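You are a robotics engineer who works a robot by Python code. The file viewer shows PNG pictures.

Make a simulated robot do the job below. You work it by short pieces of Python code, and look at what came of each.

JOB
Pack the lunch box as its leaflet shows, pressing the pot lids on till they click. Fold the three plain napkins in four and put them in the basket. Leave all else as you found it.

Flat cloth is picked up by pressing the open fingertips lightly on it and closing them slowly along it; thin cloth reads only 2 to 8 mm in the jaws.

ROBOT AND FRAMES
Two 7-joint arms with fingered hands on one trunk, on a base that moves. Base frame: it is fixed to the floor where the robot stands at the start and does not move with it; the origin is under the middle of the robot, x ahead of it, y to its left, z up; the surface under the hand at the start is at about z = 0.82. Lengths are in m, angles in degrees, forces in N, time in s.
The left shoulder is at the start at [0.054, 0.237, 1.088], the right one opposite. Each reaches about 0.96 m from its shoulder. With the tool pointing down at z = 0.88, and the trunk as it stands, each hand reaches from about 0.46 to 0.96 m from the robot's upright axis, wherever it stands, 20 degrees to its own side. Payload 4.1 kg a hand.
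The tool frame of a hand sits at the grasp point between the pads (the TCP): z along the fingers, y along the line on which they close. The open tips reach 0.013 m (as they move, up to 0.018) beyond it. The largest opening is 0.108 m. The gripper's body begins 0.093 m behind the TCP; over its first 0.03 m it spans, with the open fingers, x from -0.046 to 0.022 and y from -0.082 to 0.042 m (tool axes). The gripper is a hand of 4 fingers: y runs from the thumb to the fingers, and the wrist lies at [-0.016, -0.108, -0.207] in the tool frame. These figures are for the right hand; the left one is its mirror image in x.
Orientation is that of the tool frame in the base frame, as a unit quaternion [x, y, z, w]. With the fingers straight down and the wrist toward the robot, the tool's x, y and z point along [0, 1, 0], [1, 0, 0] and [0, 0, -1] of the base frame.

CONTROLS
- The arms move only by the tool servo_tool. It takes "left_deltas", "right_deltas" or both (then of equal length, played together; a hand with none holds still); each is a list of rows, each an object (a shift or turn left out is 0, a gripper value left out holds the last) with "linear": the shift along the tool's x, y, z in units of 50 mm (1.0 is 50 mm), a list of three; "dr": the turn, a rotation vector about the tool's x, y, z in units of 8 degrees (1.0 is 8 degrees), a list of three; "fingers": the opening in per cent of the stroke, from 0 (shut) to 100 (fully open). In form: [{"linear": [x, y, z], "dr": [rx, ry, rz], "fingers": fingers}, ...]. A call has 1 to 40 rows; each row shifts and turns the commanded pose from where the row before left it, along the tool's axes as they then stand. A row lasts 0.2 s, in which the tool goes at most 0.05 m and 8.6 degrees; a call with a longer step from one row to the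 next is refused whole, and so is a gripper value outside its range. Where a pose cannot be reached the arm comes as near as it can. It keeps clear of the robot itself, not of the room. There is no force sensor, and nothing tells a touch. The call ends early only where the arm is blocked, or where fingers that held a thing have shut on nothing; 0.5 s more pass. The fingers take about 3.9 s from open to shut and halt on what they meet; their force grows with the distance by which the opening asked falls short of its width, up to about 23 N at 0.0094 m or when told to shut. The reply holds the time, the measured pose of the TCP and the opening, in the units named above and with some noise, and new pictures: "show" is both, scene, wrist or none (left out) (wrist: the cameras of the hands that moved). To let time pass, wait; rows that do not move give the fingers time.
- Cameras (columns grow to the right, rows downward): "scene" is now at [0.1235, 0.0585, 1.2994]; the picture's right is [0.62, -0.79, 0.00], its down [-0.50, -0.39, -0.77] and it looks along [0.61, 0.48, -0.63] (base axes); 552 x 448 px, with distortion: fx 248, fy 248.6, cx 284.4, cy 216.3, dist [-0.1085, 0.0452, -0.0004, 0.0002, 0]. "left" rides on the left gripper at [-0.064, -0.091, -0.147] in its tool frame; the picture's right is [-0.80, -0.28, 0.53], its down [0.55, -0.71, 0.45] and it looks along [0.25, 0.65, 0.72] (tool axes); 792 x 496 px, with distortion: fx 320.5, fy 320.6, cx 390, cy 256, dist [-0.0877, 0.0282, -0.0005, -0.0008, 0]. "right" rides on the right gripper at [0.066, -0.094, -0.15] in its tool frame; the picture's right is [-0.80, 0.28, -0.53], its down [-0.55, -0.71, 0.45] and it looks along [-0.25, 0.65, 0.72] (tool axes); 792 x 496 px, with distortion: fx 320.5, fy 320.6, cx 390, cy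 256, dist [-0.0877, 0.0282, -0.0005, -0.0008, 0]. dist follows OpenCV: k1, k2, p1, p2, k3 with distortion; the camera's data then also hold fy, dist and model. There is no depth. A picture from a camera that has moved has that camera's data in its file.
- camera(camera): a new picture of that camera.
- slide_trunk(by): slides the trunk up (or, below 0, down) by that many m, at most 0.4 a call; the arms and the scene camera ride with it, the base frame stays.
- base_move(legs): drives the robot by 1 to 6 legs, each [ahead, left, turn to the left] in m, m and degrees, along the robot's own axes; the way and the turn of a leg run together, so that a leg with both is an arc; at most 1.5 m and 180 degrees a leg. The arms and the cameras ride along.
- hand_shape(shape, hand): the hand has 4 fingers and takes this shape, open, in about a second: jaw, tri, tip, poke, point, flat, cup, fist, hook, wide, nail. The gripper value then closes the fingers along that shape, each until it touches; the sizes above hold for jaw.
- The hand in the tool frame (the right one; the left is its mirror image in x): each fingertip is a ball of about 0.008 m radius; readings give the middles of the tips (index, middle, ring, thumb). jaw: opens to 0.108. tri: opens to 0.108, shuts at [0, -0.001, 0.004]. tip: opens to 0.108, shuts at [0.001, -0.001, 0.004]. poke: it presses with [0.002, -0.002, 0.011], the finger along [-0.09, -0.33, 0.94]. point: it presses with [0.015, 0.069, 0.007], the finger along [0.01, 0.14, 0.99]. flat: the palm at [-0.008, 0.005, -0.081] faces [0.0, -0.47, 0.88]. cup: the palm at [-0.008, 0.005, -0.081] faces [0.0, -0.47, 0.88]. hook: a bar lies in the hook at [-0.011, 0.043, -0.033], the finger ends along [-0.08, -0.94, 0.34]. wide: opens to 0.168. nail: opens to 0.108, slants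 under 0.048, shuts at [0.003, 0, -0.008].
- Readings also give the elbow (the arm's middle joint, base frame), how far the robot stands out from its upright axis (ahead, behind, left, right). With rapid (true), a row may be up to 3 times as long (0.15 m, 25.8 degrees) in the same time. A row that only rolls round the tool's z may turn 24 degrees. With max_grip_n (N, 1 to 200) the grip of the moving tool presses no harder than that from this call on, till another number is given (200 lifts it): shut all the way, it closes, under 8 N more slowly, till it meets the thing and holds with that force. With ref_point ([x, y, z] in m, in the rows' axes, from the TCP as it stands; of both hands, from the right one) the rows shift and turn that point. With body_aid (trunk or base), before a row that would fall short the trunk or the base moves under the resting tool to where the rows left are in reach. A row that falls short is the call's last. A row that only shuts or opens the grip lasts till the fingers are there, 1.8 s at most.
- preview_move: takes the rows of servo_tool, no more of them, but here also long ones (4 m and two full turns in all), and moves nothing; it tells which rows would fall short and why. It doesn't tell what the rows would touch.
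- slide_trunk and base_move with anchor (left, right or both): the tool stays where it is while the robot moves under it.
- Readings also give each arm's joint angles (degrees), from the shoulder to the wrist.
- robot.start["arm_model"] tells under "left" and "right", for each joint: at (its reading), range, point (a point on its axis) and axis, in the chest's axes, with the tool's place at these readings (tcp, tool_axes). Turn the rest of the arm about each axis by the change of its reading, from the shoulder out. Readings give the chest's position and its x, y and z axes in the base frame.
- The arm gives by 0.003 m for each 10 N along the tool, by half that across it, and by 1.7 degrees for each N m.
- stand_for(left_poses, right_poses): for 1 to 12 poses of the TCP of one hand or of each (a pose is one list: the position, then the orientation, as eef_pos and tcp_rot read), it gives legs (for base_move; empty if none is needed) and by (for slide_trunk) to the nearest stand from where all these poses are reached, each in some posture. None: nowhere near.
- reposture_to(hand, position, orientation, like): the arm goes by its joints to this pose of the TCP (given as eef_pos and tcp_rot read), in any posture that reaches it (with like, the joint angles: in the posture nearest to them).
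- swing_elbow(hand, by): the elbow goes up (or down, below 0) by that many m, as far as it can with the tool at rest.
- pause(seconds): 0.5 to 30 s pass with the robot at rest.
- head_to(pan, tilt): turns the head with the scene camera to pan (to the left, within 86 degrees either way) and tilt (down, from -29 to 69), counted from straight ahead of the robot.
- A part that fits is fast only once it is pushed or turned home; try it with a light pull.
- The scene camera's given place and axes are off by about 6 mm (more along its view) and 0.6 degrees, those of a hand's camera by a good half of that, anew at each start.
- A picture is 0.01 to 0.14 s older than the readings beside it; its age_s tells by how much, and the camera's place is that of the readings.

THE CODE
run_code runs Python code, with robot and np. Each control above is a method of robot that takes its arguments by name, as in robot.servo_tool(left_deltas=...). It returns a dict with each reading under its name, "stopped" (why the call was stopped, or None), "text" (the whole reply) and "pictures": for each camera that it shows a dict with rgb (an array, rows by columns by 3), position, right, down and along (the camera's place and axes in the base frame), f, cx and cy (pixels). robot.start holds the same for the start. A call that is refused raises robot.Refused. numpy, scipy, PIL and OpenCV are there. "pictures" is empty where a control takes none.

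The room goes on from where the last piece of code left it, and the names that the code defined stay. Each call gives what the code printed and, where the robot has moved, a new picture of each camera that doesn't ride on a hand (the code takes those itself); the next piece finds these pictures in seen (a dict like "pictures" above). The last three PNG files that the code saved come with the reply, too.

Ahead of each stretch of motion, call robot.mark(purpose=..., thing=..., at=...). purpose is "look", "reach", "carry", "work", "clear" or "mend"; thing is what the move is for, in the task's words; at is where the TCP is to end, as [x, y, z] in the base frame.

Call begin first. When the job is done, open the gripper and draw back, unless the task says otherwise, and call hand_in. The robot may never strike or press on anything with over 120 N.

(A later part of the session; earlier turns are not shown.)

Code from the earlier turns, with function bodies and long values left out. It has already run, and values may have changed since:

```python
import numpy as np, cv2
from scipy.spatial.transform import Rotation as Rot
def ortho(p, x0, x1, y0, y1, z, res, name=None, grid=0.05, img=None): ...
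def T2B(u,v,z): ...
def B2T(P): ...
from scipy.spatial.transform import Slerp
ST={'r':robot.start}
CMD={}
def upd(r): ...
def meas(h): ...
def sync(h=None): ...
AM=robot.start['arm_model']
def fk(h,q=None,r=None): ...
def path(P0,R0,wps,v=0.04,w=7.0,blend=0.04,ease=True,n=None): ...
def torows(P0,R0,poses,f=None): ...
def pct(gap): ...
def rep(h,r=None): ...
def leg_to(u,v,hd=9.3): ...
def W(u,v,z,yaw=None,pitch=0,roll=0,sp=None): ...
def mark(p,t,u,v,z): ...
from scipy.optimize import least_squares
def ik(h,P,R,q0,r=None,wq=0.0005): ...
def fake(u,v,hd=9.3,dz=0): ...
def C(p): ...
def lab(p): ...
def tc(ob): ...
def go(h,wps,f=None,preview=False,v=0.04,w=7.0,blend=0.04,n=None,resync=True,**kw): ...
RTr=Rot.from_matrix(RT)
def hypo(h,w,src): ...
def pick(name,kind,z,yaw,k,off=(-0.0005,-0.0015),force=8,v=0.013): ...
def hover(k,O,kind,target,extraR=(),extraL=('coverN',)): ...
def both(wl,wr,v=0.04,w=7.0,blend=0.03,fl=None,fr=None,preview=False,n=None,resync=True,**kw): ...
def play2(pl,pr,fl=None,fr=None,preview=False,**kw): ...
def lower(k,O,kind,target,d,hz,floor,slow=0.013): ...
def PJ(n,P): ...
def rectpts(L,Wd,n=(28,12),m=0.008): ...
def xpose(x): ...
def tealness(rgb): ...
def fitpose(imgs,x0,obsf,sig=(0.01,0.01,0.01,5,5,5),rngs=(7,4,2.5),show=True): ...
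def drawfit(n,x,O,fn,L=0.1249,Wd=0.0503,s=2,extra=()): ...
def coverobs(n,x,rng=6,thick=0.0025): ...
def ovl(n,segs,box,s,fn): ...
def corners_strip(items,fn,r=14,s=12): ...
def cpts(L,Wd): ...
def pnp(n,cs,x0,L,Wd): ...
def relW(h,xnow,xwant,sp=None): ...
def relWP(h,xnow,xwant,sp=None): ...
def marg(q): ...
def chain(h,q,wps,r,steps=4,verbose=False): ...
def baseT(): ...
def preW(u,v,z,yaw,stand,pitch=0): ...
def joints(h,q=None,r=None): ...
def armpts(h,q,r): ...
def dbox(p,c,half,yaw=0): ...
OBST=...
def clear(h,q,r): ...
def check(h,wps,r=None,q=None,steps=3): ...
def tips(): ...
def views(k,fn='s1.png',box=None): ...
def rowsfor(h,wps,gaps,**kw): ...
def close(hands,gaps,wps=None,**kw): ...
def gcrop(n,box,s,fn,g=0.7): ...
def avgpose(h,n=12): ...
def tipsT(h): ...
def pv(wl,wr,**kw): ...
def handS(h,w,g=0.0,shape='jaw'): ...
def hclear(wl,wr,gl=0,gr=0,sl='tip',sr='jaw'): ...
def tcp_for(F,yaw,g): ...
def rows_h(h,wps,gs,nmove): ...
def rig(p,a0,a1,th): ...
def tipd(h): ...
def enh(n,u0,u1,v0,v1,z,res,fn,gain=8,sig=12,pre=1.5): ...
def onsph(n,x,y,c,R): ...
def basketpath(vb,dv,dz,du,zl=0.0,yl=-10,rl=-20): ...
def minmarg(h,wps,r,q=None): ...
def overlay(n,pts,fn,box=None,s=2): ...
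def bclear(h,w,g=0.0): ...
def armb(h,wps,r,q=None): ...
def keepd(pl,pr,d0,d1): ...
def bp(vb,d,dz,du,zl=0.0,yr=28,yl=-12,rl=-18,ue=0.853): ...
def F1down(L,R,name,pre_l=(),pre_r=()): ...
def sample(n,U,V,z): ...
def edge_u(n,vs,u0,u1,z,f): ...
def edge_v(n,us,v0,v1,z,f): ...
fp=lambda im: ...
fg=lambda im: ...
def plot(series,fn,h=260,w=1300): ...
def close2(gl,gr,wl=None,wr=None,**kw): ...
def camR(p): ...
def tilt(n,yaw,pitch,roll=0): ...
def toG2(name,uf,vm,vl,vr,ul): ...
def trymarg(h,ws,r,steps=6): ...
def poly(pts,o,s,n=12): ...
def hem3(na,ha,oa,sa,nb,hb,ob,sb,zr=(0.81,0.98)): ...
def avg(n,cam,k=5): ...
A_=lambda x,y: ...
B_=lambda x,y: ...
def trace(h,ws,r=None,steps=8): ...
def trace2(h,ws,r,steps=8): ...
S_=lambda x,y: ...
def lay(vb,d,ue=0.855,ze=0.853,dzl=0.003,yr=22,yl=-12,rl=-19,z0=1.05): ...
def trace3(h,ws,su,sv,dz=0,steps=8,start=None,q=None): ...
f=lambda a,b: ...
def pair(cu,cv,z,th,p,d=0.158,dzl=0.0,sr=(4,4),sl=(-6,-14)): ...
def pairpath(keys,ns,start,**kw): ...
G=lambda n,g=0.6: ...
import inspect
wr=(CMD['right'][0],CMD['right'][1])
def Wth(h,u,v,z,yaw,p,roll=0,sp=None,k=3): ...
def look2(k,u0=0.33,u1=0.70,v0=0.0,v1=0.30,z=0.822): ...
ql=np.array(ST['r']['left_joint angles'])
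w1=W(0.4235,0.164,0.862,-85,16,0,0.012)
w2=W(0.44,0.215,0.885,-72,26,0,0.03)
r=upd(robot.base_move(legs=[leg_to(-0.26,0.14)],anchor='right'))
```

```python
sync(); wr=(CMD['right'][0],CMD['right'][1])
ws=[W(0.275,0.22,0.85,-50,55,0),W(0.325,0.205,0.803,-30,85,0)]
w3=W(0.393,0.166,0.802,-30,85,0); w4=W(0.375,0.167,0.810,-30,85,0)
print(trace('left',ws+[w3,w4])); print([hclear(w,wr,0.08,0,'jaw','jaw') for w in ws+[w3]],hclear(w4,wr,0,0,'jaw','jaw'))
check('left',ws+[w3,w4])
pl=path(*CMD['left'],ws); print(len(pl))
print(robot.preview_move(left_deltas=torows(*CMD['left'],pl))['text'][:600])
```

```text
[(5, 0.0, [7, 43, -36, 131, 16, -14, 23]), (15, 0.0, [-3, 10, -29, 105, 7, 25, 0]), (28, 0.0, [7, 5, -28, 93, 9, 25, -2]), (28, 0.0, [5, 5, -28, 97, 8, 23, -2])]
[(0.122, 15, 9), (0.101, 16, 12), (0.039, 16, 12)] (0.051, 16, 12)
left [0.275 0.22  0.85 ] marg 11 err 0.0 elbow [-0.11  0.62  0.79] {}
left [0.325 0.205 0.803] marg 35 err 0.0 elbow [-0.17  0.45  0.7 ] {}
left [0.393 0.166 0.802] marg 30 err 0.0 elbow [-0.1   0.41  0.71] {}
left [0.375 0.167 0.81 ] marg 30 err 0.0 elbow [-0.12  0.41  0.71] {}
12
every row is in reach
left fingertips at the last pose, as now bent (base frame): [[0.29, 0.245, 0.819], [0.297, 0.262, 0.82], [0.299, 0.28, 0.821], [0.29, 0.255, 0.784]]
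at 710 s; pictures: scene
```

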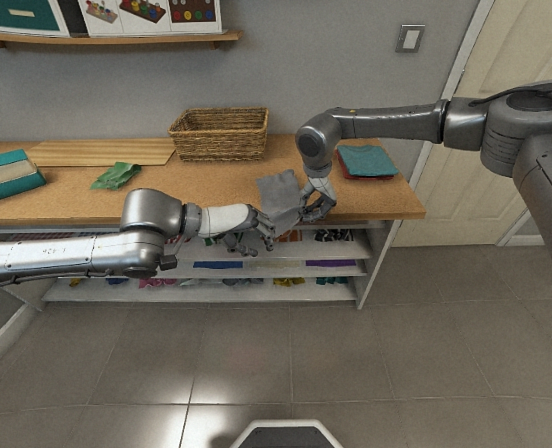

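```python
mark('reach','grey napkin',0.393,0.166,0.802)
go('left',ws,f=pct(0.08))
views(216,'s1.png'); print(tipsT('left'))
gcrop('s216',(200,150,380,290),5,'s2.png',0.8)
```

```text
left t 713.5 T [0.3256 0.2055 0.8029] err mm [ 0.6  0.5 -0.1] rot err [ 0.2  0.1 -0. ] gap 0.0828 q [-3.3, 8.5, -27.7, 104.1, 2.9, 24.8, 3.5] elbow [-0.18  0.43  0.7 ] stopped None
[[0.3287 0.1942 0.8489]
 [0.3373 0.2096 0.8508]
 [0.3433 0.227  0.8504]
 [0.3269 0.2104 0.7548]]
at 713 s; pictures: scene, s1.png, s2.png
```

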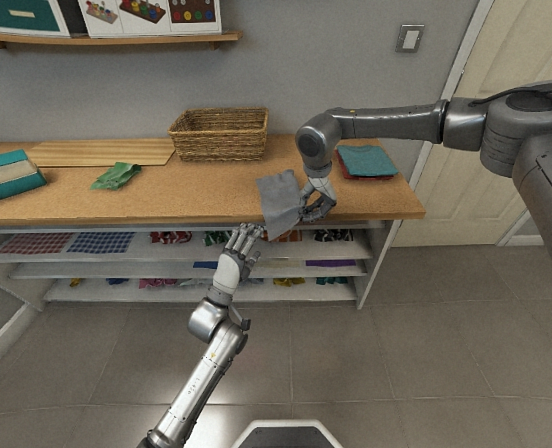

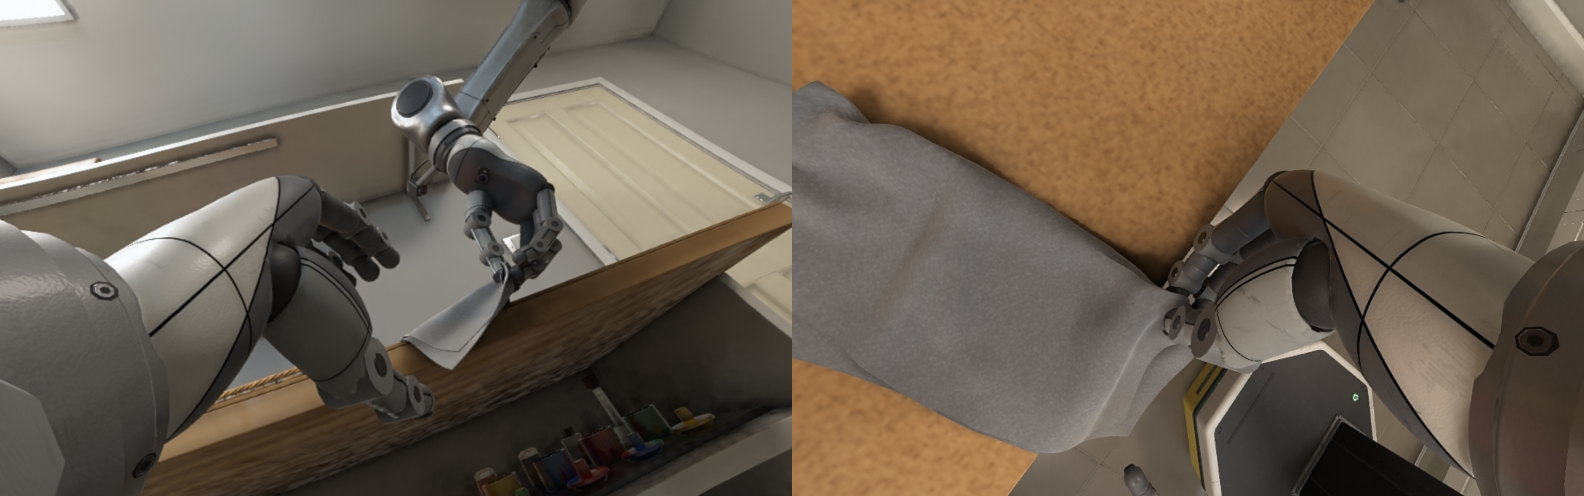

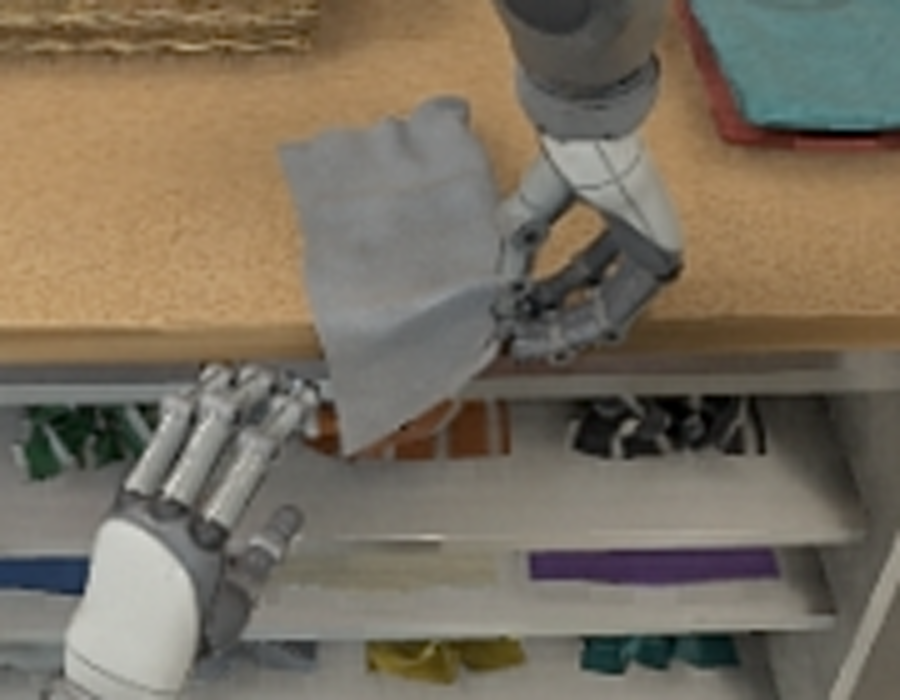

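```python
gcrop('a216',(380,250,540,420),6,'s1.png',0.8)
tc([('a216',450,370),('b216',1128-792,436),('a214',587,351)])
tc([('a216',450,370),('b216',1128-792,436)])
tc([('a216',444,353),('a214',558,331)])
```

```text
[0.3587 0.1802 0.7696] [array([-1. ,  1.1]), array([-0.9, -0.5]), array([ 0.9, -1.9])]
[0.3579 0.1798 0.7699] [array([-0.5,  0.1]), array([ 0.3, -0.3])]
[0.3723 0.174  0.7864] [array([ 0.8, -1.6]), array([-0. ,  1.8])]
at 713 s; pictures: s1.png
```

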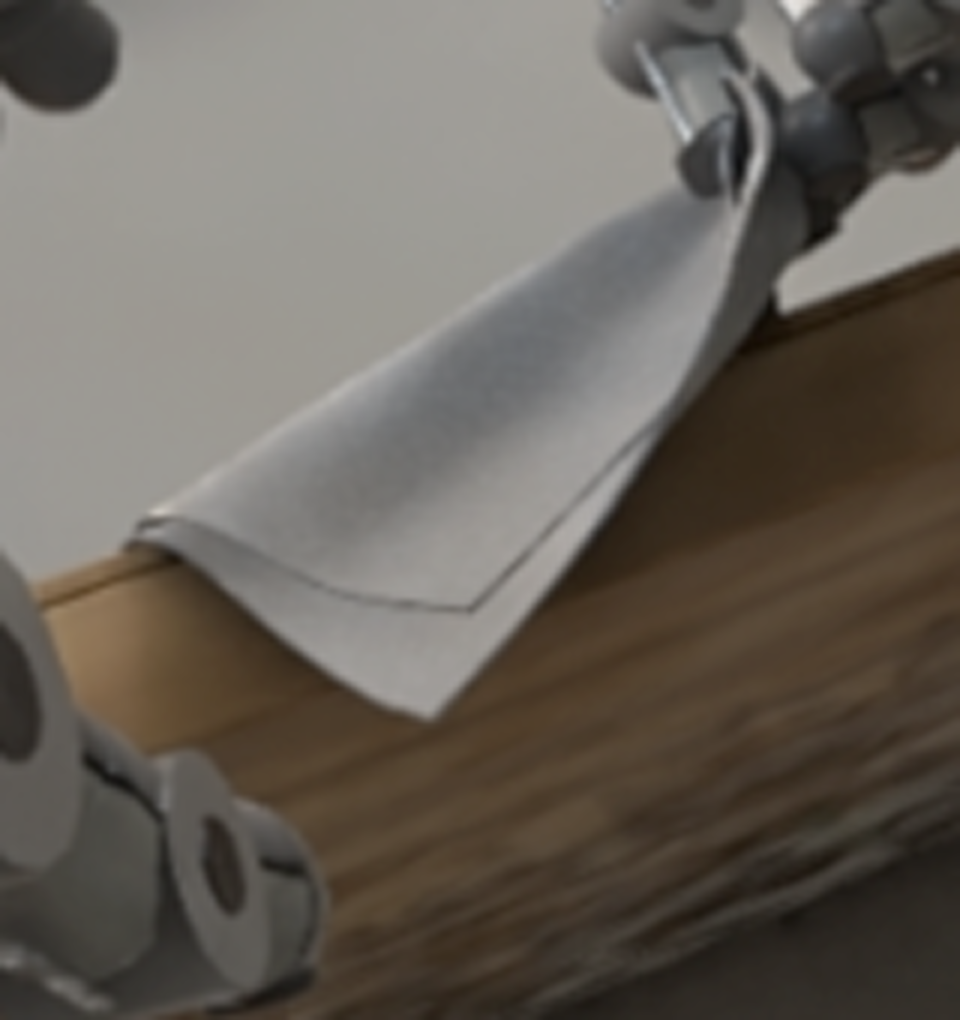

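```python
tc([('a216',458.7,351.3),('a214',558,331)])
w3=W(0.391,0.165,0.802,-30,85,0,0.025)
mark('reach','grey napkin',0.378,0.167,0.810)
go('left',[w3])
close(['left'],[0.072,0.064,0.056,0.048,0.04,0.033,0.027,0.024],wps={'left':[W(0.380,0.167,0.813,-30,85,0)]})
views(217,'s1.png'); print(tipsT('left'))
gcrop('a217',(330,220,560,420),5,'s2.png',0.8)
```

```text
[0.3726 0.1663 0.782 ] [array([-1.2,  2.3]), array([ 0.1, -2.5])]
left t 714.8 T [0.3912 0.1649 0.802 ] err mm [ 0.2 -0.1  0. ] rot err [-0.3 -0.  -0. ] gap 0.0828 q [6.4, 3.3, -26.7, 92.8, 4.8, 25.5, 1.5] elbow [-0.11  0.39  0.7 ] stopped None
left t 716.9 T [0.3803 0.1671 0.8124] err mm [ 0.3  0.1 -0.6] rot err [-0.3  0.1  0. ] gap 0.0268 q [4.9, 3.5, -26.8, 96.3, 4.0, 23.4, 1.8] elbow [-0.12  0.39  0.7 ] stopped None
[[0.3811 0.1565 0.8316]
 [0.3902 0.1728 0.832 ]
 [0.3967 0.1901 0.8306]
 [0.3819 0.1673 0.7907]]
at 717 s; pictures: scene, s1.png, s2.png
```

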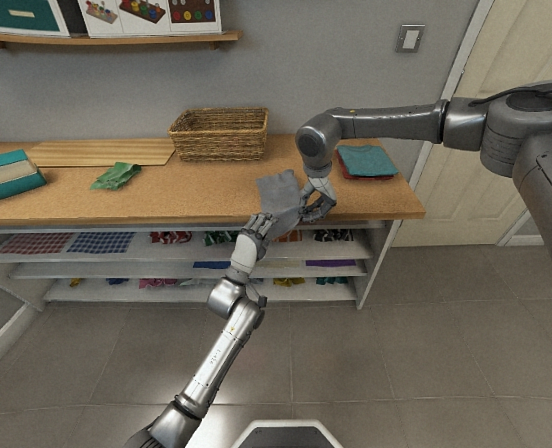

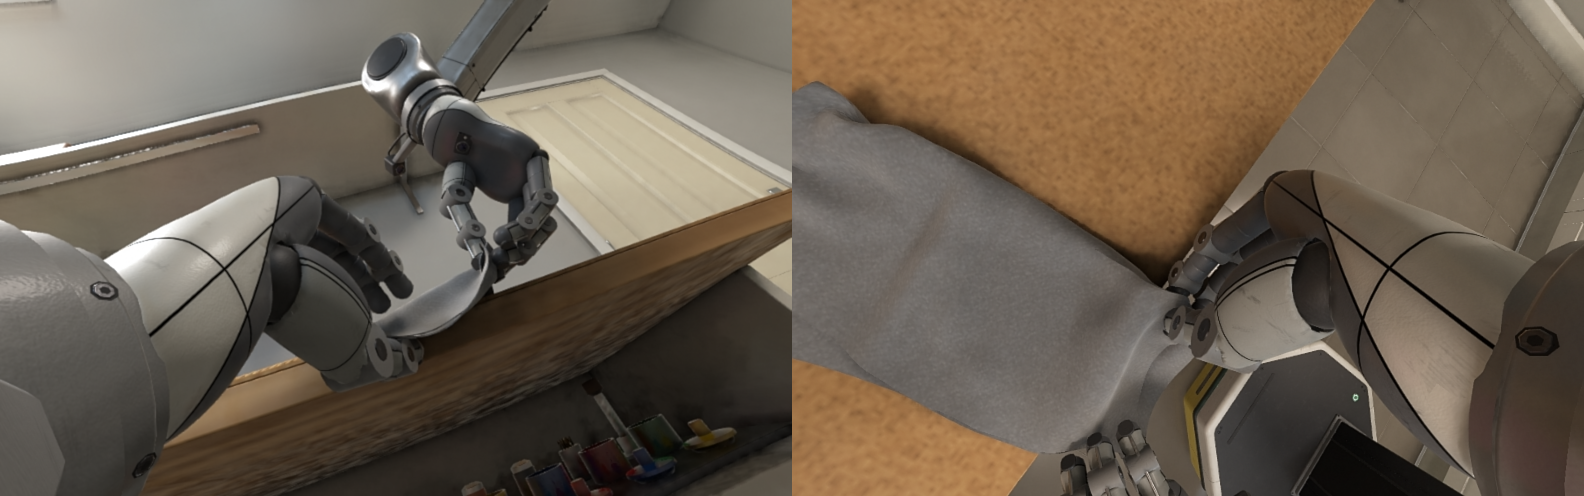

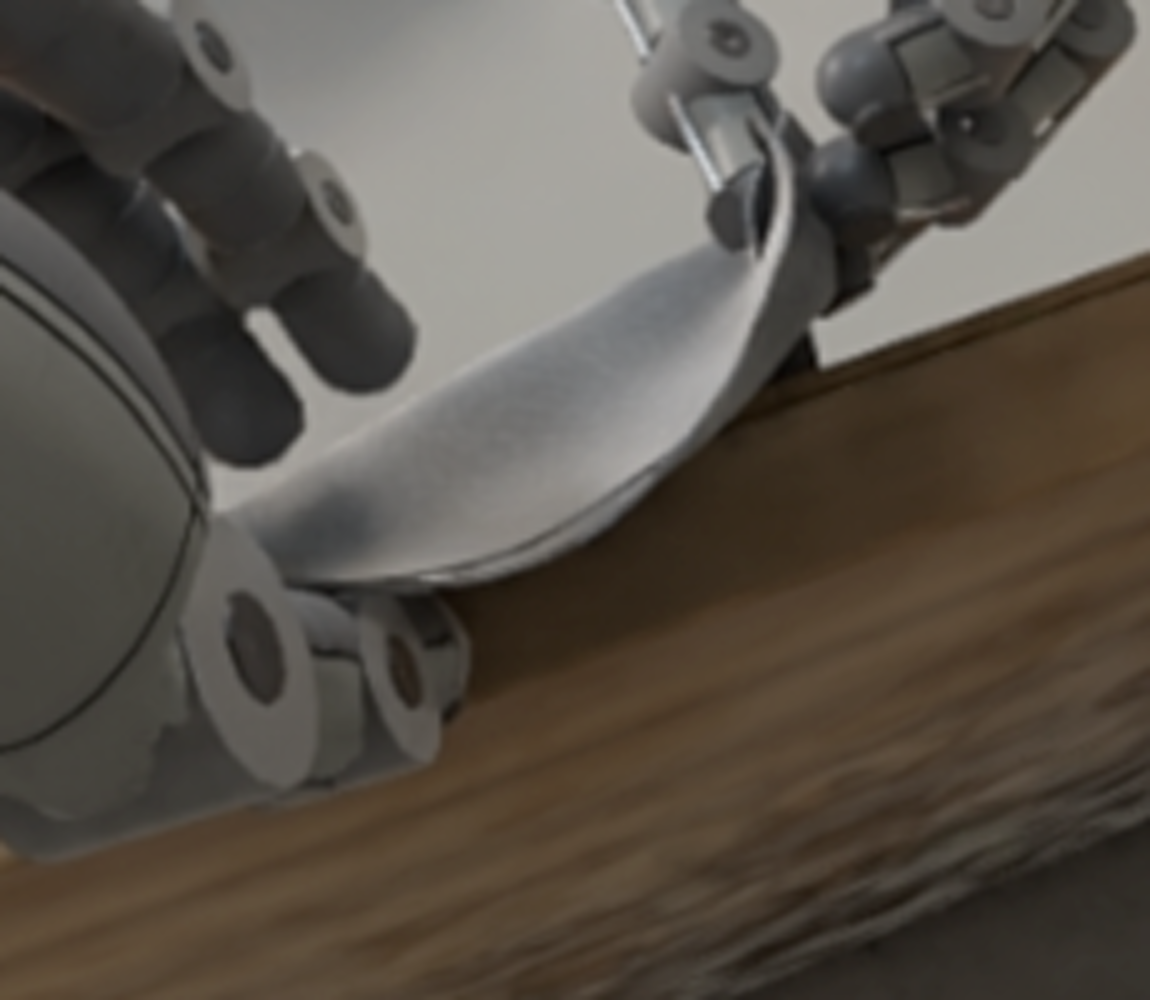

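```python
ortho(C('b217'),0.32,0.45,0.06,0.23,0.804,0.0002,'s1.png',0.01,img=G('b217'))
gcrop('b217',(230,300,430,496),5,'s2.png',0.8)
```

```text
at 717 s; pictures: s1.png, s2.png
```

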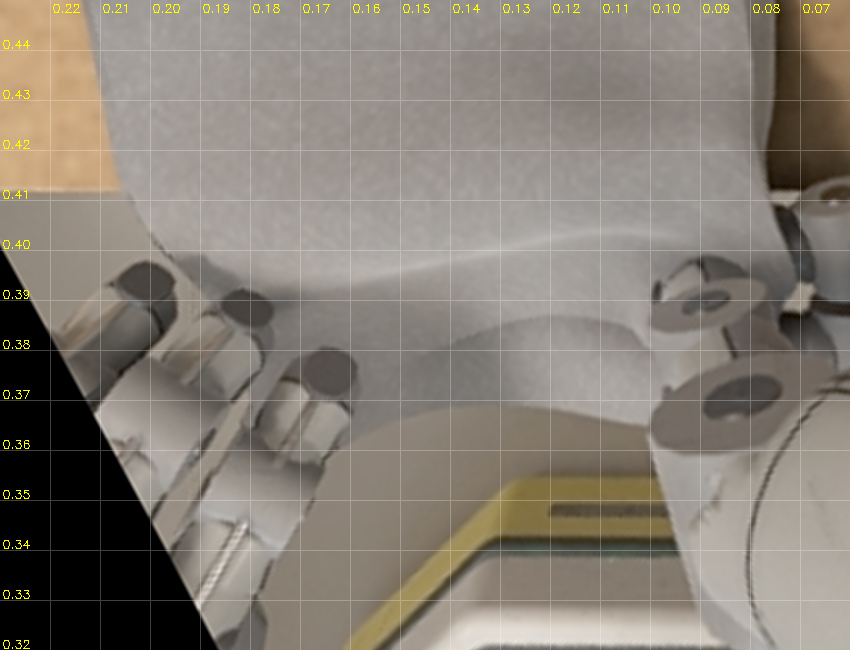

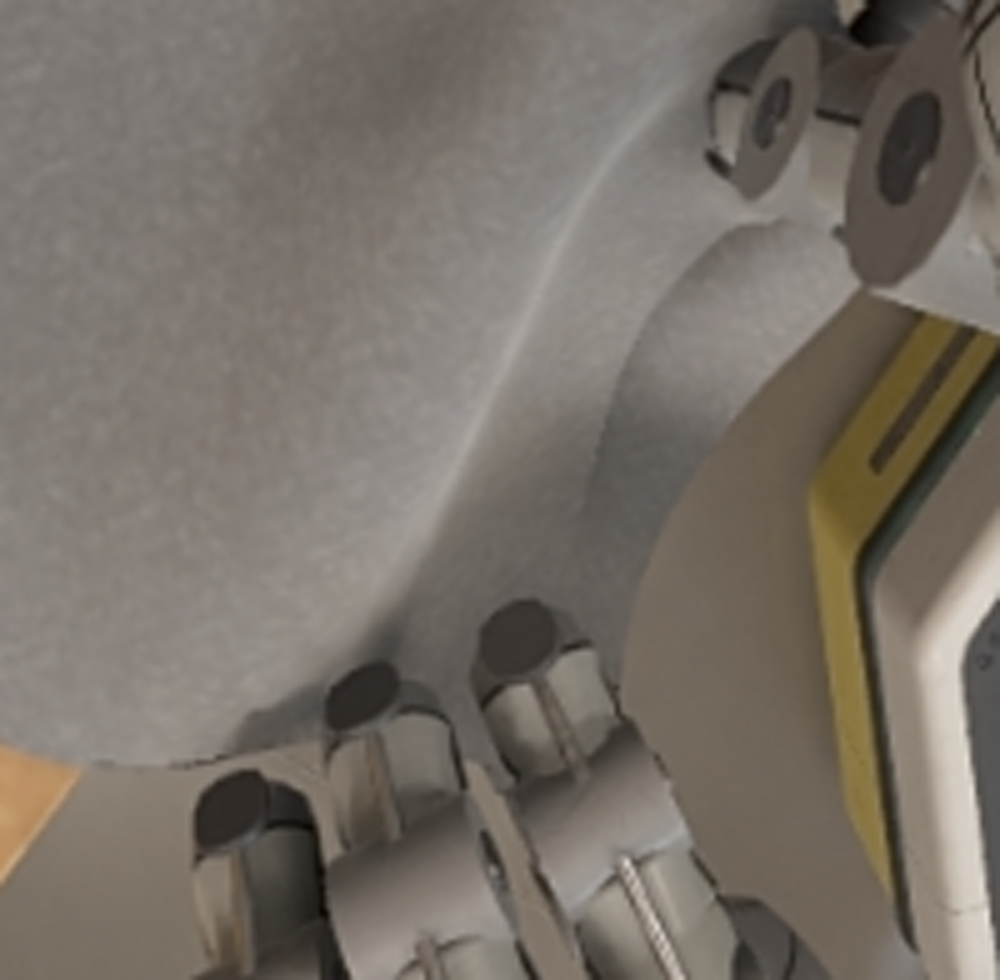

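```python
mark('reach','grey napkin',0.381,0.166,0.813)
close(['left'],[0.018,0.012,0.006,0.0,0.0],wps={'left':[W(0.381,0.166,0.813,-30,85,0)]})
print(tipd('left'))
views(218,'s1.png')
ortho(C('b218'),0.32,0.45,0.06,0.23,0.812,0.0002,'s2.png',0.01,img=G('b218'))
```

```text
left t 719.7 T [0.3811 0.1658 0.8126] err mm [ 0.1 -0.2 -0.4] rot err [-0.3  0.1  0.1] gap 0.0029 q [5.0, 3.3, -26.8, 96.1, 4.0, 23.4, 1.7] elbow [-0.12  0.39  0.7 ] stopped None
(array([[0.3809, 0.1562, 0.8217],
       [0.3901, 0.1726, 0.8206],
       [0.3964, 0.1892, 0.8166],
       [0.3819, 0.163 , 0.8065]]), array([0.0167, 0.0189]))
at 720 s; pictures: scene, s1.png, s2.png
```

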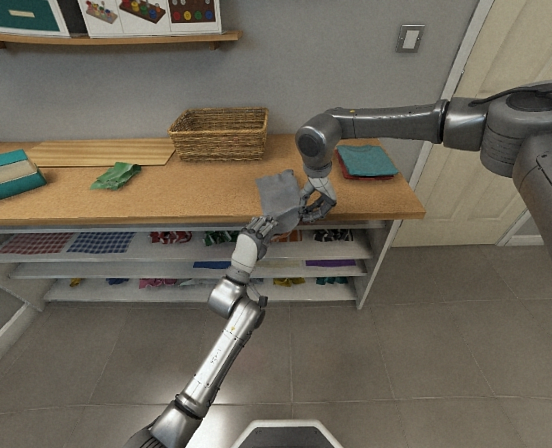

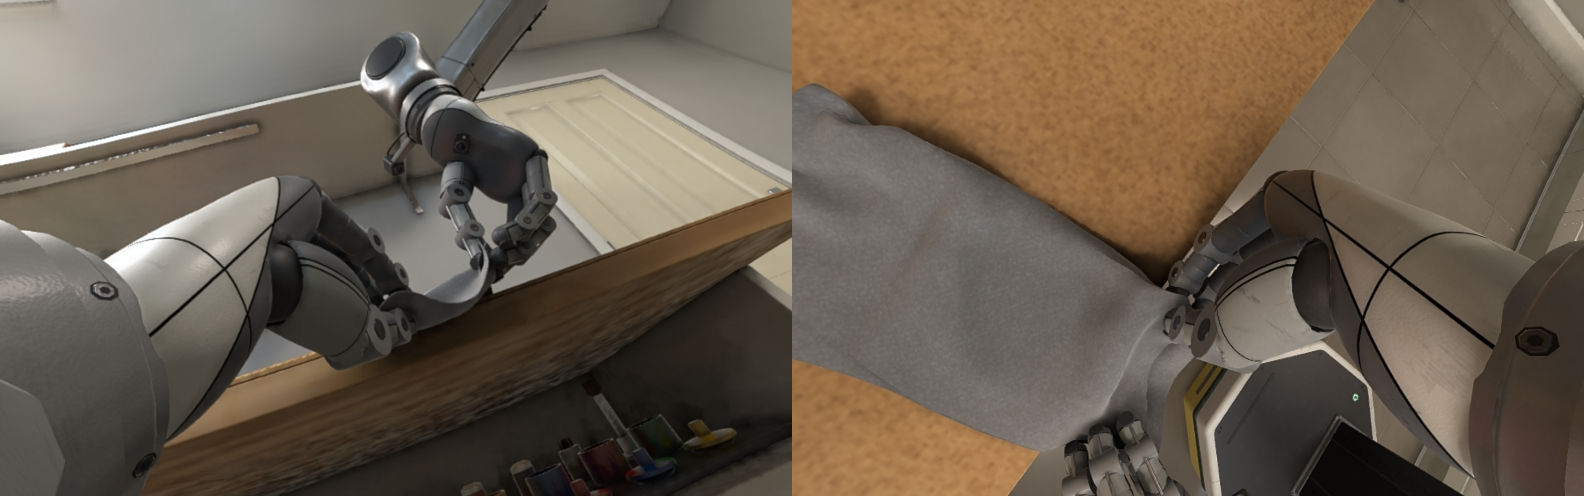

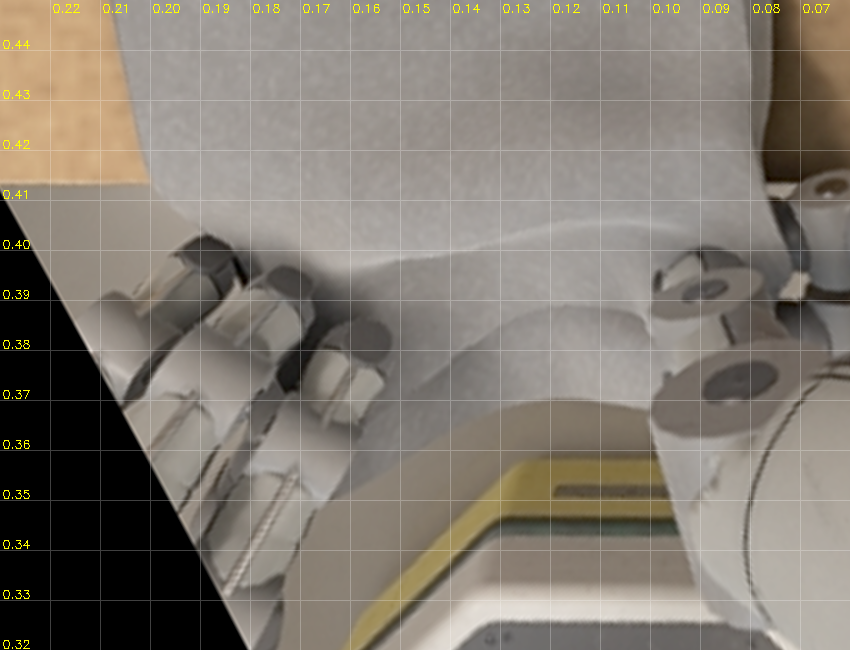

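```python
sync()
wl1=[W(0.358,0.171,0.824,-28,85,0)]; wr1=[W(0.364,0.081,0.830,-85,-38,4)]
print(hclear(wl1[0],wr1[0],0,0,'jaw','jaw'))
wr2=[W(0.355,0.055,0.838,-83,-36,4),W(0.325,0.025,0.85,-55,-10,0),W(0.30,0.03,0.85,-5,35,0),W(0.305,0.055,0.815,25,85,0),W(0.365,0.082,0.812,25,85,0)]
for x in trace('right',wr1+wr2): print(x)
print([hclear(wl1[0],w,0,0.05,'jaw','jaw') for w in wr2])
check('right',wr1+wr2)
```

```text
(0.053, 16, 12)
(40, 0.0, [91, 46, -93, 87, -83, 70, -39])
(44, 0.0, [91, 50, -93, 90, -83, 71, -41])
(32, 0.0, [102, 44, -101, 98, -96, 83, -52])
(9, 0.0, [109, 32, -120, 133, -155, 99, -35])
(0, 11.13, [111, -2, -147, 120, -164, 115, -1])
(0, 10.83, [107, -3, -147, 107, -164, 115, -3])
[(0.061, 15, 12), (0.1, 14, 11), (0.112, 15, 16), (0.088, 15, 16), (0.052, 16, 16)]
right [0.364 0.081 0.83 ] marg 45 err 0.0 elbow [ 0.18 -0.24  1.15] {}
right [0.355 0.055 0.838] marg 44 err 0.0 elbow [ 0.17 -0.26  1.16] {}
right [0.325 0.025 0.85 ] marg 32 err 0.0 elbow [ 0.18 -0.21  1.22] {}
right [0.3  0.03 0.85] marg 10 err 0.0 elbow [ 0.2  -0.12  1.24] {}
right [0.305 0.055 0.815] marg 0 err 11.13 elbow [0.18 0.07 1.17] {}
right [0.365 0.082 0.812] marg 0 err 8.98 elbow [0.18 0.07 1.14] {}
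at 720 s; pictures: none, as the robot has not moved
```

```python
cands={
 'A':[W(0.355,0.055,0.838,-83,-36,4),W(0.325,0.015,0.85,-50,-15,0),W(0.31,-0.01,0.85,10,5,0),W(0.295,0.01,0.84,45,50,0),W(0.305,0.055,0.815,25,85,0),W(0.365,0.082,0.812,25,85,0)],
 'B':wr2,
 'C':[W(0.355,0.055,0.838,-83,-36,4),W(0.325,0.015,0.85,-70,0,0),W(0.31,-0.01,0.85,-40,50,0),W(0.295,0.01,0.83,-10,85,0),W(0.305,0.055,0.815,25,85,0),W(0.365,0.082,0.812,25,85,0)]}
for k,c in cands.items():
    p=path(*CMD['right'],wr1+c,w=8); print(k,len(p))
    if len(p)<=40: print(robot.preview_move(right_deltas=torows(*CMD['right'],p))['text'][:500])
    for x in trace('right',wr1+c): print('  ',x)
print(AM['right']['range'])
```

```text
A 29
right hand would fall short: row 27 (row 27: joint 5, 7 at its end (1 is at the shoulder); short by 0.007 m and 3.0 degrees; another posture of the arm reaches the last pose; with body_aid the robot looks for a place from which the rows are in reach)
right fingertips at the last pose, as now bent (base frame): [[0.345, 0.151, 0.823], [0.356, 0.135, 0.821], [0.363, 0.118, 0.817], [0.346, 0.143, 0.811]]
   (40, 0.0, [91, 46, -93, 87, -83, 70, -39])
   (44, 0.0, [91, 50, -93, 90, -83, 71, -41])
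   (36, 0.0, [100, 49, -99, 98, -95, 79, -61])
   (22, 0.0, [102, 63, -104, 122, -129, 53, -91])
   (0, 0.0, [23, 66, -36, 124, -164, 8, -130])
   (0, 0.86, [-1, 23, -20, 106, -164, -26, -172])
   (0, 1.02, [8, 20, -21, 96, -164, -26, -172])
B 25
right hand would fall short: row 19, 20, 21, 22, 23, 25 (row 19: joint 3, 6 at its end (1 is at the shoulder); short by 0.005 m and 6.0 degrees; another posture of the arm reaches the last pose; with body_aid the robot looks for a place from which the rows are in reach)
right fingertips at the last pose, as now bent (base frame): [[0.346, 0.151, 0.823], [0.356, 0.135, 0.821], [0.363, 0.118, 0.817], [0.346, 0.143, 0.811]]
   (40, 0.0, [91, 46, -93, 87, -83, 70, -39])
   (44, 0.0, [91, 50, -93, 90, -83, 71, -41])
   (32, 0.0, [102, 44, -101, 98, -96, 83, -52])
   (9, 0.0, [109, 32, -120, 133, -155, 99, -35])
   (0, 11.13, [111, -2, -147, 120, -164, 115, -1])
   (0, 10.83, [107, -3, -147, 107, -164, 115, -3])
C 27
right hand would fall short: row 17, 18, 19, 20, 21, 22, 23, 24 (row 17: the arm would meet the robot's body; short by 0.003 m and 5.0 degrees; another posture of the arm reaches the last pose; with body_aid the robot looks for a place from which the rows are in reach)
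right fingertips at the last pose, as now bent (base frame): [[0.345, 0.151, 0.822], [0.356, 0.135, 0.82], [0.363, 0.118, 0.817], [0.346, 0.143, 0.811]]
   (40, 0.0, [91, 46, -93, 87, -83, 70, -39])
   (44, 0.0, [91, 50, -93, 90, -83, 71, -41])
   (23, 0.0, [105, 38, -105, 94, -94, 92, -36])
   (0, 0.0, [110, 12, -126, 110, -122, 115, -17])
   (0, 7.29, [114, -14, -147, 110, -120, 115, 8])
   (0, 11.13, [111, -2, -147, 120, -164, 115, -1])
   (0, 10.83, [107, -3, -147, 107, -164, 115, -3])
[[-66.0, 170.0], [-23.0, 147.0], [-147.0, 147.0], [2.0, 144.0], [-164.0, 164.0], [-115.0, 115.0], [-172.0, 172.0]]
at 720 s; pictures: scene
```

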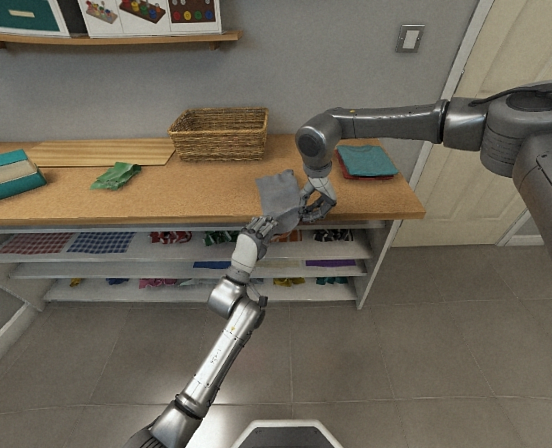

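```python
def fkw(h,q,r=None):
    pts,M=fk(h,q,r or ST['r']); return (np.array(pts[-1]),Rot.from_matrix(M))
q0=np.array(ST['r']['right_joint angles'])
for w in wr1+[W(0.355,0.055,0.838,-83,-36,4),W(0.335,0.025,0.86,-75,-28,2)]: q0,e=ik('right',w[0],w[1],q0,ST['r'])
wt=W(0.30,0.045,0.815,25,85,0)
q1,e=ik('right',wt[0],wt[1],np.array([0,8,-27,104,-3,-25,-3.]),ST['r']); print(q0.round(),q1.round(),e)
for t in np.linspace(0,1,11):
    q=q0+(q1-q0)*t; w=fkw('right',q); Ph,Rh=handS('right',w,0.06)
    tb=min(dbox(p,*OBST['table'])-r_ for p,r_ in zip(Ph,Rh))
    print(round(t,1),B2T(w[0]).round(3),'table',round(tb,3),'left',hclear(wl1[0],w,0,0.06,'jaw','jaw')[0],clear('right',q,ST['r'])['table'])
```

```text
[ 96.  51. -95.  93. -84.  78. -46.] [ -8.   9. -26. 111.   4.  22.  -0.] 5.4629874917950156e-05
0.0 [0.335 0.025 0.86 ] table 0.055 left 0.092 0.203
0.1 [0.27  0.11  0.824] table 0.11 left 0.038 0.179
0.2 [0.209 0.184 0.822] table 0.135 left 0.027 0.135
0.3 [0.165 0.241 0.846] table 0.121 left 0.029 0.113
0.4 [0.147 0.276 0.885] table 0.121 left 0.025 0.118
0.5 [0.155 0.288 0.926] table 0.133 left 0.029 0.14
0.6 [0.186 0.275 0.953] table 0.152 left 0.049 0.155
0.7 [0.228 0.24  0.958] table 0.157 left 0.054 0.16
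0.8 [0.27  0.185 0.935] table 0.142 left 0.03 0.17
0.9 [0.297 0.118 0.885] table 0.102 left 0.046 0.192
1.0 [0.3   0.045 0.815] table 0.095 left 0.099 0.225
at 720 s; pictures: none, as the robot has not moved
```

```python
def ike(h,P,R,q0,ez,r=None,we=0.3):
    r=r or ST['r']; lo,hi=np.array(AM[h]['range']).T
    def f(q):
        pts,M=fk(h,q,r); J,_=joints(h,q,r)
        return np.r_[(pts[-1]-P)*100,(Rot.from_matrix(M)*R.inv()).as_rotvec()*20,(q-q0)*0.0005,(J[3][2]-ez)*we]
    s=least_squares(f,np.clip(q0,lo+1,hi-1),bounds=(lo,hi),max_nfev=80)
    return s.x,np.linalg.norm(s.fun[:6])
for (yaw,p) in [(-75,-28),(-40,-5),(-5,20)]:
    q=q0.copy(); w=W(0.32,0.01,0.86,yaw,p,0)
    for t in np.linspace(0,1,5)[1:]:
        ww=W(0.32,0.01,0.86,-75+(yaw+75)*t,-28+(p+28)*t,0); q,e=ik('right',ww[0],ww[1],q,ST['r'])
    print(yaw,p)
    for ez in np.arange(1.2,0.68,-0.05):
        q,e=ike('right',w[0],w[1],q,ez); J,_=joints('right',q,ST['r']); print('  ',round(ez,2),q.round(),round(e,2),J[3].round(2))
```

```text
-75 -28
   1.2 [ 97.  54. -97.  95. -83.  78. -47.] 0.0 [ 0.16 -0.28  1.2 ]
   1.15 [ 91.  54. -88.  95. -87.  84. -46.] 0.0 [ 0.16 -0.29  1.17]
   1.1 [ 82.  53. -75.  95. -93.  92. -46.] 0.0 [ 0.16 -0.29  1.12]
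   1.05 [  73.   50.  -62.   95. -100.  102.  -47.] 0.0 [ 0.16 -0.29  1.07]
   1.0 [  66.   45.  -49.   95. -108.  111.  -50.] 0.0 [ 0.16 -0.29  1.02]
   0.95 [  63.   43.  -43.   96. -112.  115.  -51.] 0.0 [ 0.16 -0.28  1.  ]
   0.9 [  63.   43.  -43.   96. -112.  115.  -51.] 0.0 [ 0.16 -0.28  1.  ]
   0.85 [  63.   43.  -43.   96. -112.  115.  -51.] 0.0 [ 0.16 -0.28  1.  ]
   0.8 [  63.   43.  -43.   96. -112.  115.  -51.] 0.0 [ 0.16 -0.28  1.  ]
   0.75 [  63.   43.  -43.   96. -112.  115.  -51.] 0.0 [ 0.16 -0.28  1.  ]
   0.7 [  63.   43.  -43.   96. -112.  115.  -51.] 0.0 [ 0.16 -0.28  1.  ]
-40 -5
   1.2 [ 100.   49.  -96.  106. -107.   85.  -61.] 0.0 [ 0.17 -0.24  1.21]
   1.15 [  92.   49.  -85.  106. -111.   92.  -64.] 0.0 [ 0.18 -0.26  1.17]
   1.1 [  83.   48.  -73.  106. -117.  101.  -68.] 0.0 [ 0.18 -0.27  1.12]
   1.05 [  75.   46.  -62.  107. -123.  109.  -73.] 0.0 [ 0.17 -0.27  1.07]
   1.0 [  68.   43.  -53.  108. -130.  115.  -78.] 0.0 [ 0.17 -0.27  1.03]
   0.95 [  68.   43.  -53.  108. -130.  115.  -78.] 0.0 [ 0.17 -0.27  1.03]
   0.9 [  68.   43.  -53.  108. -130.  115.  -78.] 0.0 [ 0.17 -0.27  1.03]
   0.85 [  68.   43.  -53.  108. -130.  115.  -78.] 0.0 [ 0.17 -0.27  1.03]
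   0.8 [  68.   43.  -53.  108. -130.  115.  -78.] 0.0 [ 0.17 -0.27  1.03]
   0.75 [  68.   43.  -52.  108. -130.  115.  -78.] 0.0 [ 0.17 -0.27  1.03]
   0.7 [  68.   43.  -52.  108. -130.  115.  -78.] 0.0 [ 0.17 -0.27  1.03]
-5 20
   1.2 [ 101.   52. -102.  128. -145.   81.  -63.] 0.0 [ 0.16 -0.26  1.22]
   1.15 [  91.   54.  -91.  129. -147.   86.  -72.] 0.0 [ 0.16 -0.29  1.17]
   1.1 [  81.   55.  -79.  129. -149.   90.  -80.] 0.0 [ 0.15 -0.31  1.12]
   1.05 [  71.   54.  -67.  130. -151.   94.  -89.] 0.0 [ 0.14 -0.32  1.07]
   1.0 [  62.   52.  -56.  130. -154.   97.  -98.] 0.0 [ 0.13 -0.33  1.02]
   0.95 [  53.   48.  -46.  131. -158.  100. -107.] 0.0 [ 0.12 -0.32  0.97]
   0.9 [  46.   43.  -37.  131. -162.  102. -116.] 0.0 [ 0.1  -0.31  0.92]
   0.85 [  44.   41.  -33.  132. -164.  103. -120.] 0.0 [ 0.09 -0.3   0.9 ]
   0.8 [  44.   41.  -33.  132. -164.  103. -120.] 0.0 [ 0.09 -0.3   0.9 ]
   0.75 [  44.   41.  -33.  132. -164.  103. -120.] 0.0 [ 0.09 -0.3   0.9 ]
   0.7 [  44.   41.  -33.  132. -164.  103. -120.] 0.0 [ 0.09 -0.3   0.9 ]
at 720 s; pictures: none, as the robot has not moved
```

```python
r0=ST['r']; qL,_=ik('left',wl1[0][0],wl1[0][1],np.array(r0['left_joint angles']),r0)
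LA=armpts('left',qL,r0); LP=np.array([B2T(p) if False else p for p,_ in LA]); LR=np.array([x for _,x in LA])
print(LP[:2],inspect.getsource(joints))
```

```text
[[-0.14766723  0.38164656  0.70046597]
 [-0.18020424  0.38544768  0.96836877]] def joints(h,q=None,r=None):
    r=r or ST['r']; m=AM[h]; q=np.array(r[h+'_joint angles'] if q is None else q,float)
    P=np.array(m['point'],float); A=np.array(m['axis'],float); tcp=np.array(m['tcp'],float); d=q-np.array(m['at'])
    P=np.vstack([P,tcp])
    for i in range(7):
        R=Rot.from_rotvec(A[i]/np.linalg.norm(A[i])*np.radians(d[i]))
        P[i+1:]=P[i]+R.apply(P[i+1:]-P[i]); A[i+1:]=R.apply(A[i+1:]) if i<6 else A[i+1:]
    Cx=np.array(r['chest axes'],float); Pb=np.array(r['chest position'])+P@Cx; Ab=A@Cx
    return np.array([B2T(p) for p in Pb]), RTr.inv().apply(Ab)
at 720 s; pictures: none, as the robot has not moved
```

```python
def rotm(a,th):
    K=np.array([[0,-a[2],a[1]],[a[2],0,-a[0]],[-a[1],a[0],0]]); th=np.asarray(th)[:,None,None]
    return np.eye(3)+np.sin(th)*K+(1-np.cos(th))*(K@K)
RTm=RTr.as_matrix()
def fkN(h,Q,r):
    m=AM[h]; P=np.array(m['point'],float); A=np.array(m['axis'],float); A/=np.linalg.norm(A,axis=1)[:,None]; D=np.radians(Q-np.array(m['at']))
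    n=len(Q); R=np.tile(np.eye(3),(n,1,1)); t=np.zeros((n,3)); J=[];Ax=[]
    for i in range(7):
        J.append(R@P[i]+t); Ax.append(R@A[i]); Ri=rotm(A[i],D[:,i]); ti=P[i]-Ri@P[i]
        t=t+np.einsum('nij,nj->ni',R,ti); R=R@Ri
    J.append(R@np.array(m['tcp'])+t); J=np.stack(J,1); M=R@np.array(m['tool_axes'],float).T
    Cx=np.array(r['chest axes'],float).T; Tm=RTm.T@Cx; c=RTm.T@np.array(r['chest position'])
    return J@Tm.T+c, Tm@M, np.stack(Ax,1)@Tm.T
J,M,Ax=fkN('right',np.array([r0['right_joint angles']]),r0); print(J[0,-1],B2T(meas('right')[0]), np.abs(M[0]-RTm.T@meas('right')[1].as_matrix()).max())
Pn0,Rn0=handS('right',(np.zeros(3),Rot.from_matrix(RTm)),0.06)
HL,HR_=handS('left',wl1[0],0); OP=np.vstack([HL,LP]); OR=np.r_[HR_,LR]
def evalQ(Q):
    J,M,Ax=fkN('right',Q,r0); H=J[:,-1][:,None]+np.einsum('nij,kj->nki',M,Pn0)
    ts=np.linspace(0,1,5)[None,:,None]; FA=J[:,3][:,None]+(J[:,5]-J[:,3])[:,None]*ts
    P=np.concatenate([H,FA],1); Rr=np.r_[Rn0,[0.07]*5]
    dl=(np.linalg.norm(P[:,:,None]-OP[None,None],axis=3)-Rr[None,:,None]-OR[None,None]).min((1,2))
    du=np.maximum(0.36-P[...,0],0); dz=np.maximum(P[...,2]-0.835,0); dt=(np.hypot(du,dz)-Rr[None]).min(1)
    return J,M,dl,dt
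lo,hi=np.array(AM['right']['range']).T
def segs(qs,n=12): return np.vstack([a+(b-a)*np.linspace(0,1,n,endpoint=False)[:,None] for a,b in zip(qs[:-1],qs[1:])]+[qs[-1][None]])
q0=np.array(r0['right_joint angles'])
for w in wr1+[W(0.355,0.055,0.838,-83,-36,4),W(0.32,0.01,0.87,-75,-25,2)]: q0,e=ik('right',w[0],w[1],q0,r0)
def cost(x):
    Q=segs([q0,x,q1]); J,M,dl,dt=evalQ(Q); L=np.linalg.norm(np.diff(J[:,-1],axis=0),axis=1).sum()
    ang=np.arccos(np.clip((np.einsum('nij,nij->n',M[1:],M[:-1])-1)/2,-1,1)).sum()
    return L+0.05*ang+0.002*(np.linalg.norm(x-q0)+np.linalg.norm(q1-x))+30*(np.maximum(0.06-dl,0)**2).sum()+30*(np.maximum(0.025-dt,0)**2).sum()+0.01*(np.maximum(lo+10-x,0).sum()+np.maximum(x-hi+10,0).sum())
from scipy.optimize import minimize
best=None; rng=np.random.default_rng(0)
for k in range(6):
    s=minimize(cost,(q0+q1)/2+rng.normal(0,25,7)*(k>0),method='Powell',options=dict(maxfev=2500,xtol=0.3,ftol=1e-4)); print(round(s.fun,3),s.x.round())
    if best is None or s.fun<best.fun: best=s
qm=best.x; Q=segs([q0,qm,q1],6); J,M,dl,dt=evalQ(Q)
for i in range(len(Q)): print(Q[i].round(),J[i,-1].round(3),'z',M[i][:,2].round(2),'el',J[i,3].round(2),dl[i].round(3),dt[i].round(3))
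```

```text
[0.39725811 0.08452151 0.84440929] [0.39886716 0.08678223 0.8427    ] 0.0020578421445794637
0.926 [ 33.  61. -47.  99. -44.  56. -18.]
0.926 [ 33.  61. -47.  99. -44.  55. -18.]
0.926 [ 32.  61. -47.  99. -44.  54. -18.]
0.926 [ 32.  61. -46.  99. -44.  55. -17.]
0.926 [ 33.  62. -47.  99. -43.  55. -18.]
0.926 [ 34.  62. -48.  99. -43.  56. -19.]
[ 98.  53. -96.  97. -86.  80. -44.] [0.32 0.01 0.87] z [-0.08  0.42 -0.91] el [ 0.16 -0.27  1.2 ] 0.11 0.017
[ 87.  55. -88.  98. -79.  76. -39.] [0.291 0.045 0.846] z [-0.13  0.63 -0.76] el [ 0.16 -0.3   1.15] 0.084 0.04
[ 76.  56. -80.  98. -72.  72. -35.] [0.272 0.069 0.838] z [-0.11  0.8  -0.59] el [ 0.14 -0.32  1.09] 0.072 0.065
[ 65.  57. -71.  98. -65.  68. -31.] [0.265 0.08  0.841] z [-0.01  0.91 -0.4 ] el [ 0.12 -0.35  1.04] 0.07 0.078
[ 54.  59. -63.  99. -58.  63. -27.] [0.269 0.074 0.847] z [ 0.13  0.96 -0.25] el [ 0.09 -0.37  1.  ] 0.079 0.069
[ 44.  60. -55.  99. -51.  59. -22.] [0.28  0.05  0.852] z [ 0.32  0.94 -0.13] el [ 0.05 -0.39  0.96] 0.107 0.034
[ 33.  61. -47.  99. -44.  55. -18.] [0.295 0.01  0.852] z [ 0.5   0.86 -0.07] el [-0.   -0.41  0.94] 0.134 0.022
[ 26.  53. -43. 101. -36.  50. -15.] [0.286 0.055 0.861] z [0.57 0.82 0.05] el [-0.02 -0.38  0.87] 0.097 0.044
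[ 19.  44. -40. 103. -28.  44. -12.] [0.285 0.079 0.871] z [0.67 0.74 0.13] el [-0.04 -0.34  0.82] 0.07 0.044
[ 12.  35. -37. 105. -20.  39.  -9.] [0.29  0.086 0.874] z [0.76 0.64 0.13] el [-0.08 -0.3   0.77] 0.063 0.039
[  5.  26. -33. 107. -12.  33.  -6.] [0.297 0.079 0.866] z [0.84 0.54 0.09] el [-0.12 -0.25  0.73] 0.066 0.035
[ -2.  17. -30. 109.  -4.  28.  -3.] [0.302 0.064 0.846] z [0.88 0.47 0.01] el [-0.17 -0.2   0.71] 0.076 0.039
[ -8.   9. -26. 111.   4.  22.  -0.] [0.3   0.045 0.815] z [ 0.9   0.42 -0.09] el [-0.22 -0.14  0.7 ] 0.099 0.036
at 720 s; pictures: none, as the robot has not moved
```

```python
Rm=[Rot.from_matrix(RTm@M[i]) for i in (3,6,9)]
c=[W(0.355,0.055,0.838,-83,-36,4),W(0.325,0.02,0.86,-78,-28,2),(T2B(0.30,0.02,0.855),Rm[0],None),(T2B(0.295,0.025,0.85),Rm[1],None),(T2B(0.30,0.035,0.835),Rm[2],None),W(0.31,0.055,0.815,25,85,0),W(0.365,0.082,0.812,25,85,0)]
p=path(*CMD['right'],wr1+c,w=8); print(len(p))
print(robot.preview_move(right_deltas=torows(*CMD['right'],p))['text'][:500])
for x in trace('right',wr1+c): print('  ',x)
```

```text
35
every row is in reach
right fingertips at the last pose, as now bent (base frame): [[0.345, 0.15, 0.823], [0.356, 0.135, 0.821], [0.363, 0.117, 0.817], [0.346, 0.142, 0.811]]
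   (40, 0.0, [91, 46, -93, 87, -83, 70, -39])
   (44, 0.0, [91, 50, -93, 90, -83, 71, -41])
   (37, 0.0, [96, 53, -95, 96, -84, 78, -42])
   (38, 0.0, [74, 64, -85, 92, -52, 66, -45])
   (40, 0.0, [49, 69, -75, 104, -22, 42, -35])
   (39, 0.0, [21, 52, -56, 105, 15, 45, -39])
   (27, 0.0, [-2, 21, -35, 117, 49, 24, -39])
   (28, 0.0, [6, 17, -35, 109, 50, 24, -39])
at 720 s; pictures: scene
```

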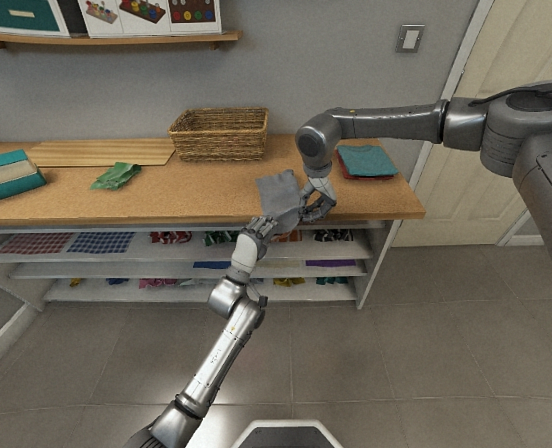

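```python
for i,(P,R) in enumerate(p):
    if i%3==0:
        Ph,Rh=handS('right',(P,R),0.06); print(i,B2T(P).round(3),round(min(dbox(a,*OBST['table'])-b for a,b in zip(Ph,Rh)),3),round(float((np.linalg.norm(Ph[:,None]-OP[None],axis=2)-Rh[:,None]-OR[None]).min()),3))
mark('work','grey napkin',0.358,0.171,0.824)
both(wl1,wr1,v=0.009)
print(tipd('left')[1],tipd('right')[1])
views(219,'s1.png')
ortho(C('b219'),0.30,0.62,0.0,0.26,0.822,0.0004,'s2.png',0.02,img=G('b219'))
```

```text
0 [0.377 0.083 0.835] 0.013 0.034
3 [0.328 0.024 0.857] 0.065 0.094
6 [0.311 0.02  0.857] 0.09 0.107
9 [0.302 0.02  0.855] 0.11 0.117
12 [0.298 0.022 0.853] 0.088 0.124
15 [0.296 0.025 0.85 ] 0.07 0.125
18 [0.296 0.028 0.846] 0.087 0.115
21 [0.298 0.032 0.84 ] 0.08 0.108
24 [0.301 0.037 0.834] 0.08 0.098
27 [0.304 0.043 0.827] 0.086 0.092
30 [0.31  0.053 0.818] 0.09 0.084
33 [0.344 0.072 0.813] 0.055 0.063
left t 721.2 T [0.3583 0.1709 0.8235] err mm [ 0.3 -0.1 -0.5] rot err [ 0.3 -0.2 -0.3] gap 0.0015 q [1.2, 2.5, -26.9, 101.5, 1.9, 20.8, 0.6] elbow [-0.15  0.39  0.7 ] stopped None
right t 721.2 T [0.3645 0.081  0.8297] err mm [ 0.5 -0.  -0.3] rot err [-0.2 -0.1  0.2] gap 0.0023 q [90.6, 46.5, -92.5, 87.1, -82.9, 70.1, -38.6] elbow [ 0.18 -0.24  1.15] stopped None
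[0.0157 0.0168] [0.0152 0.0148]
at 721 s; pictures: scene, s1.png, s2.png
```

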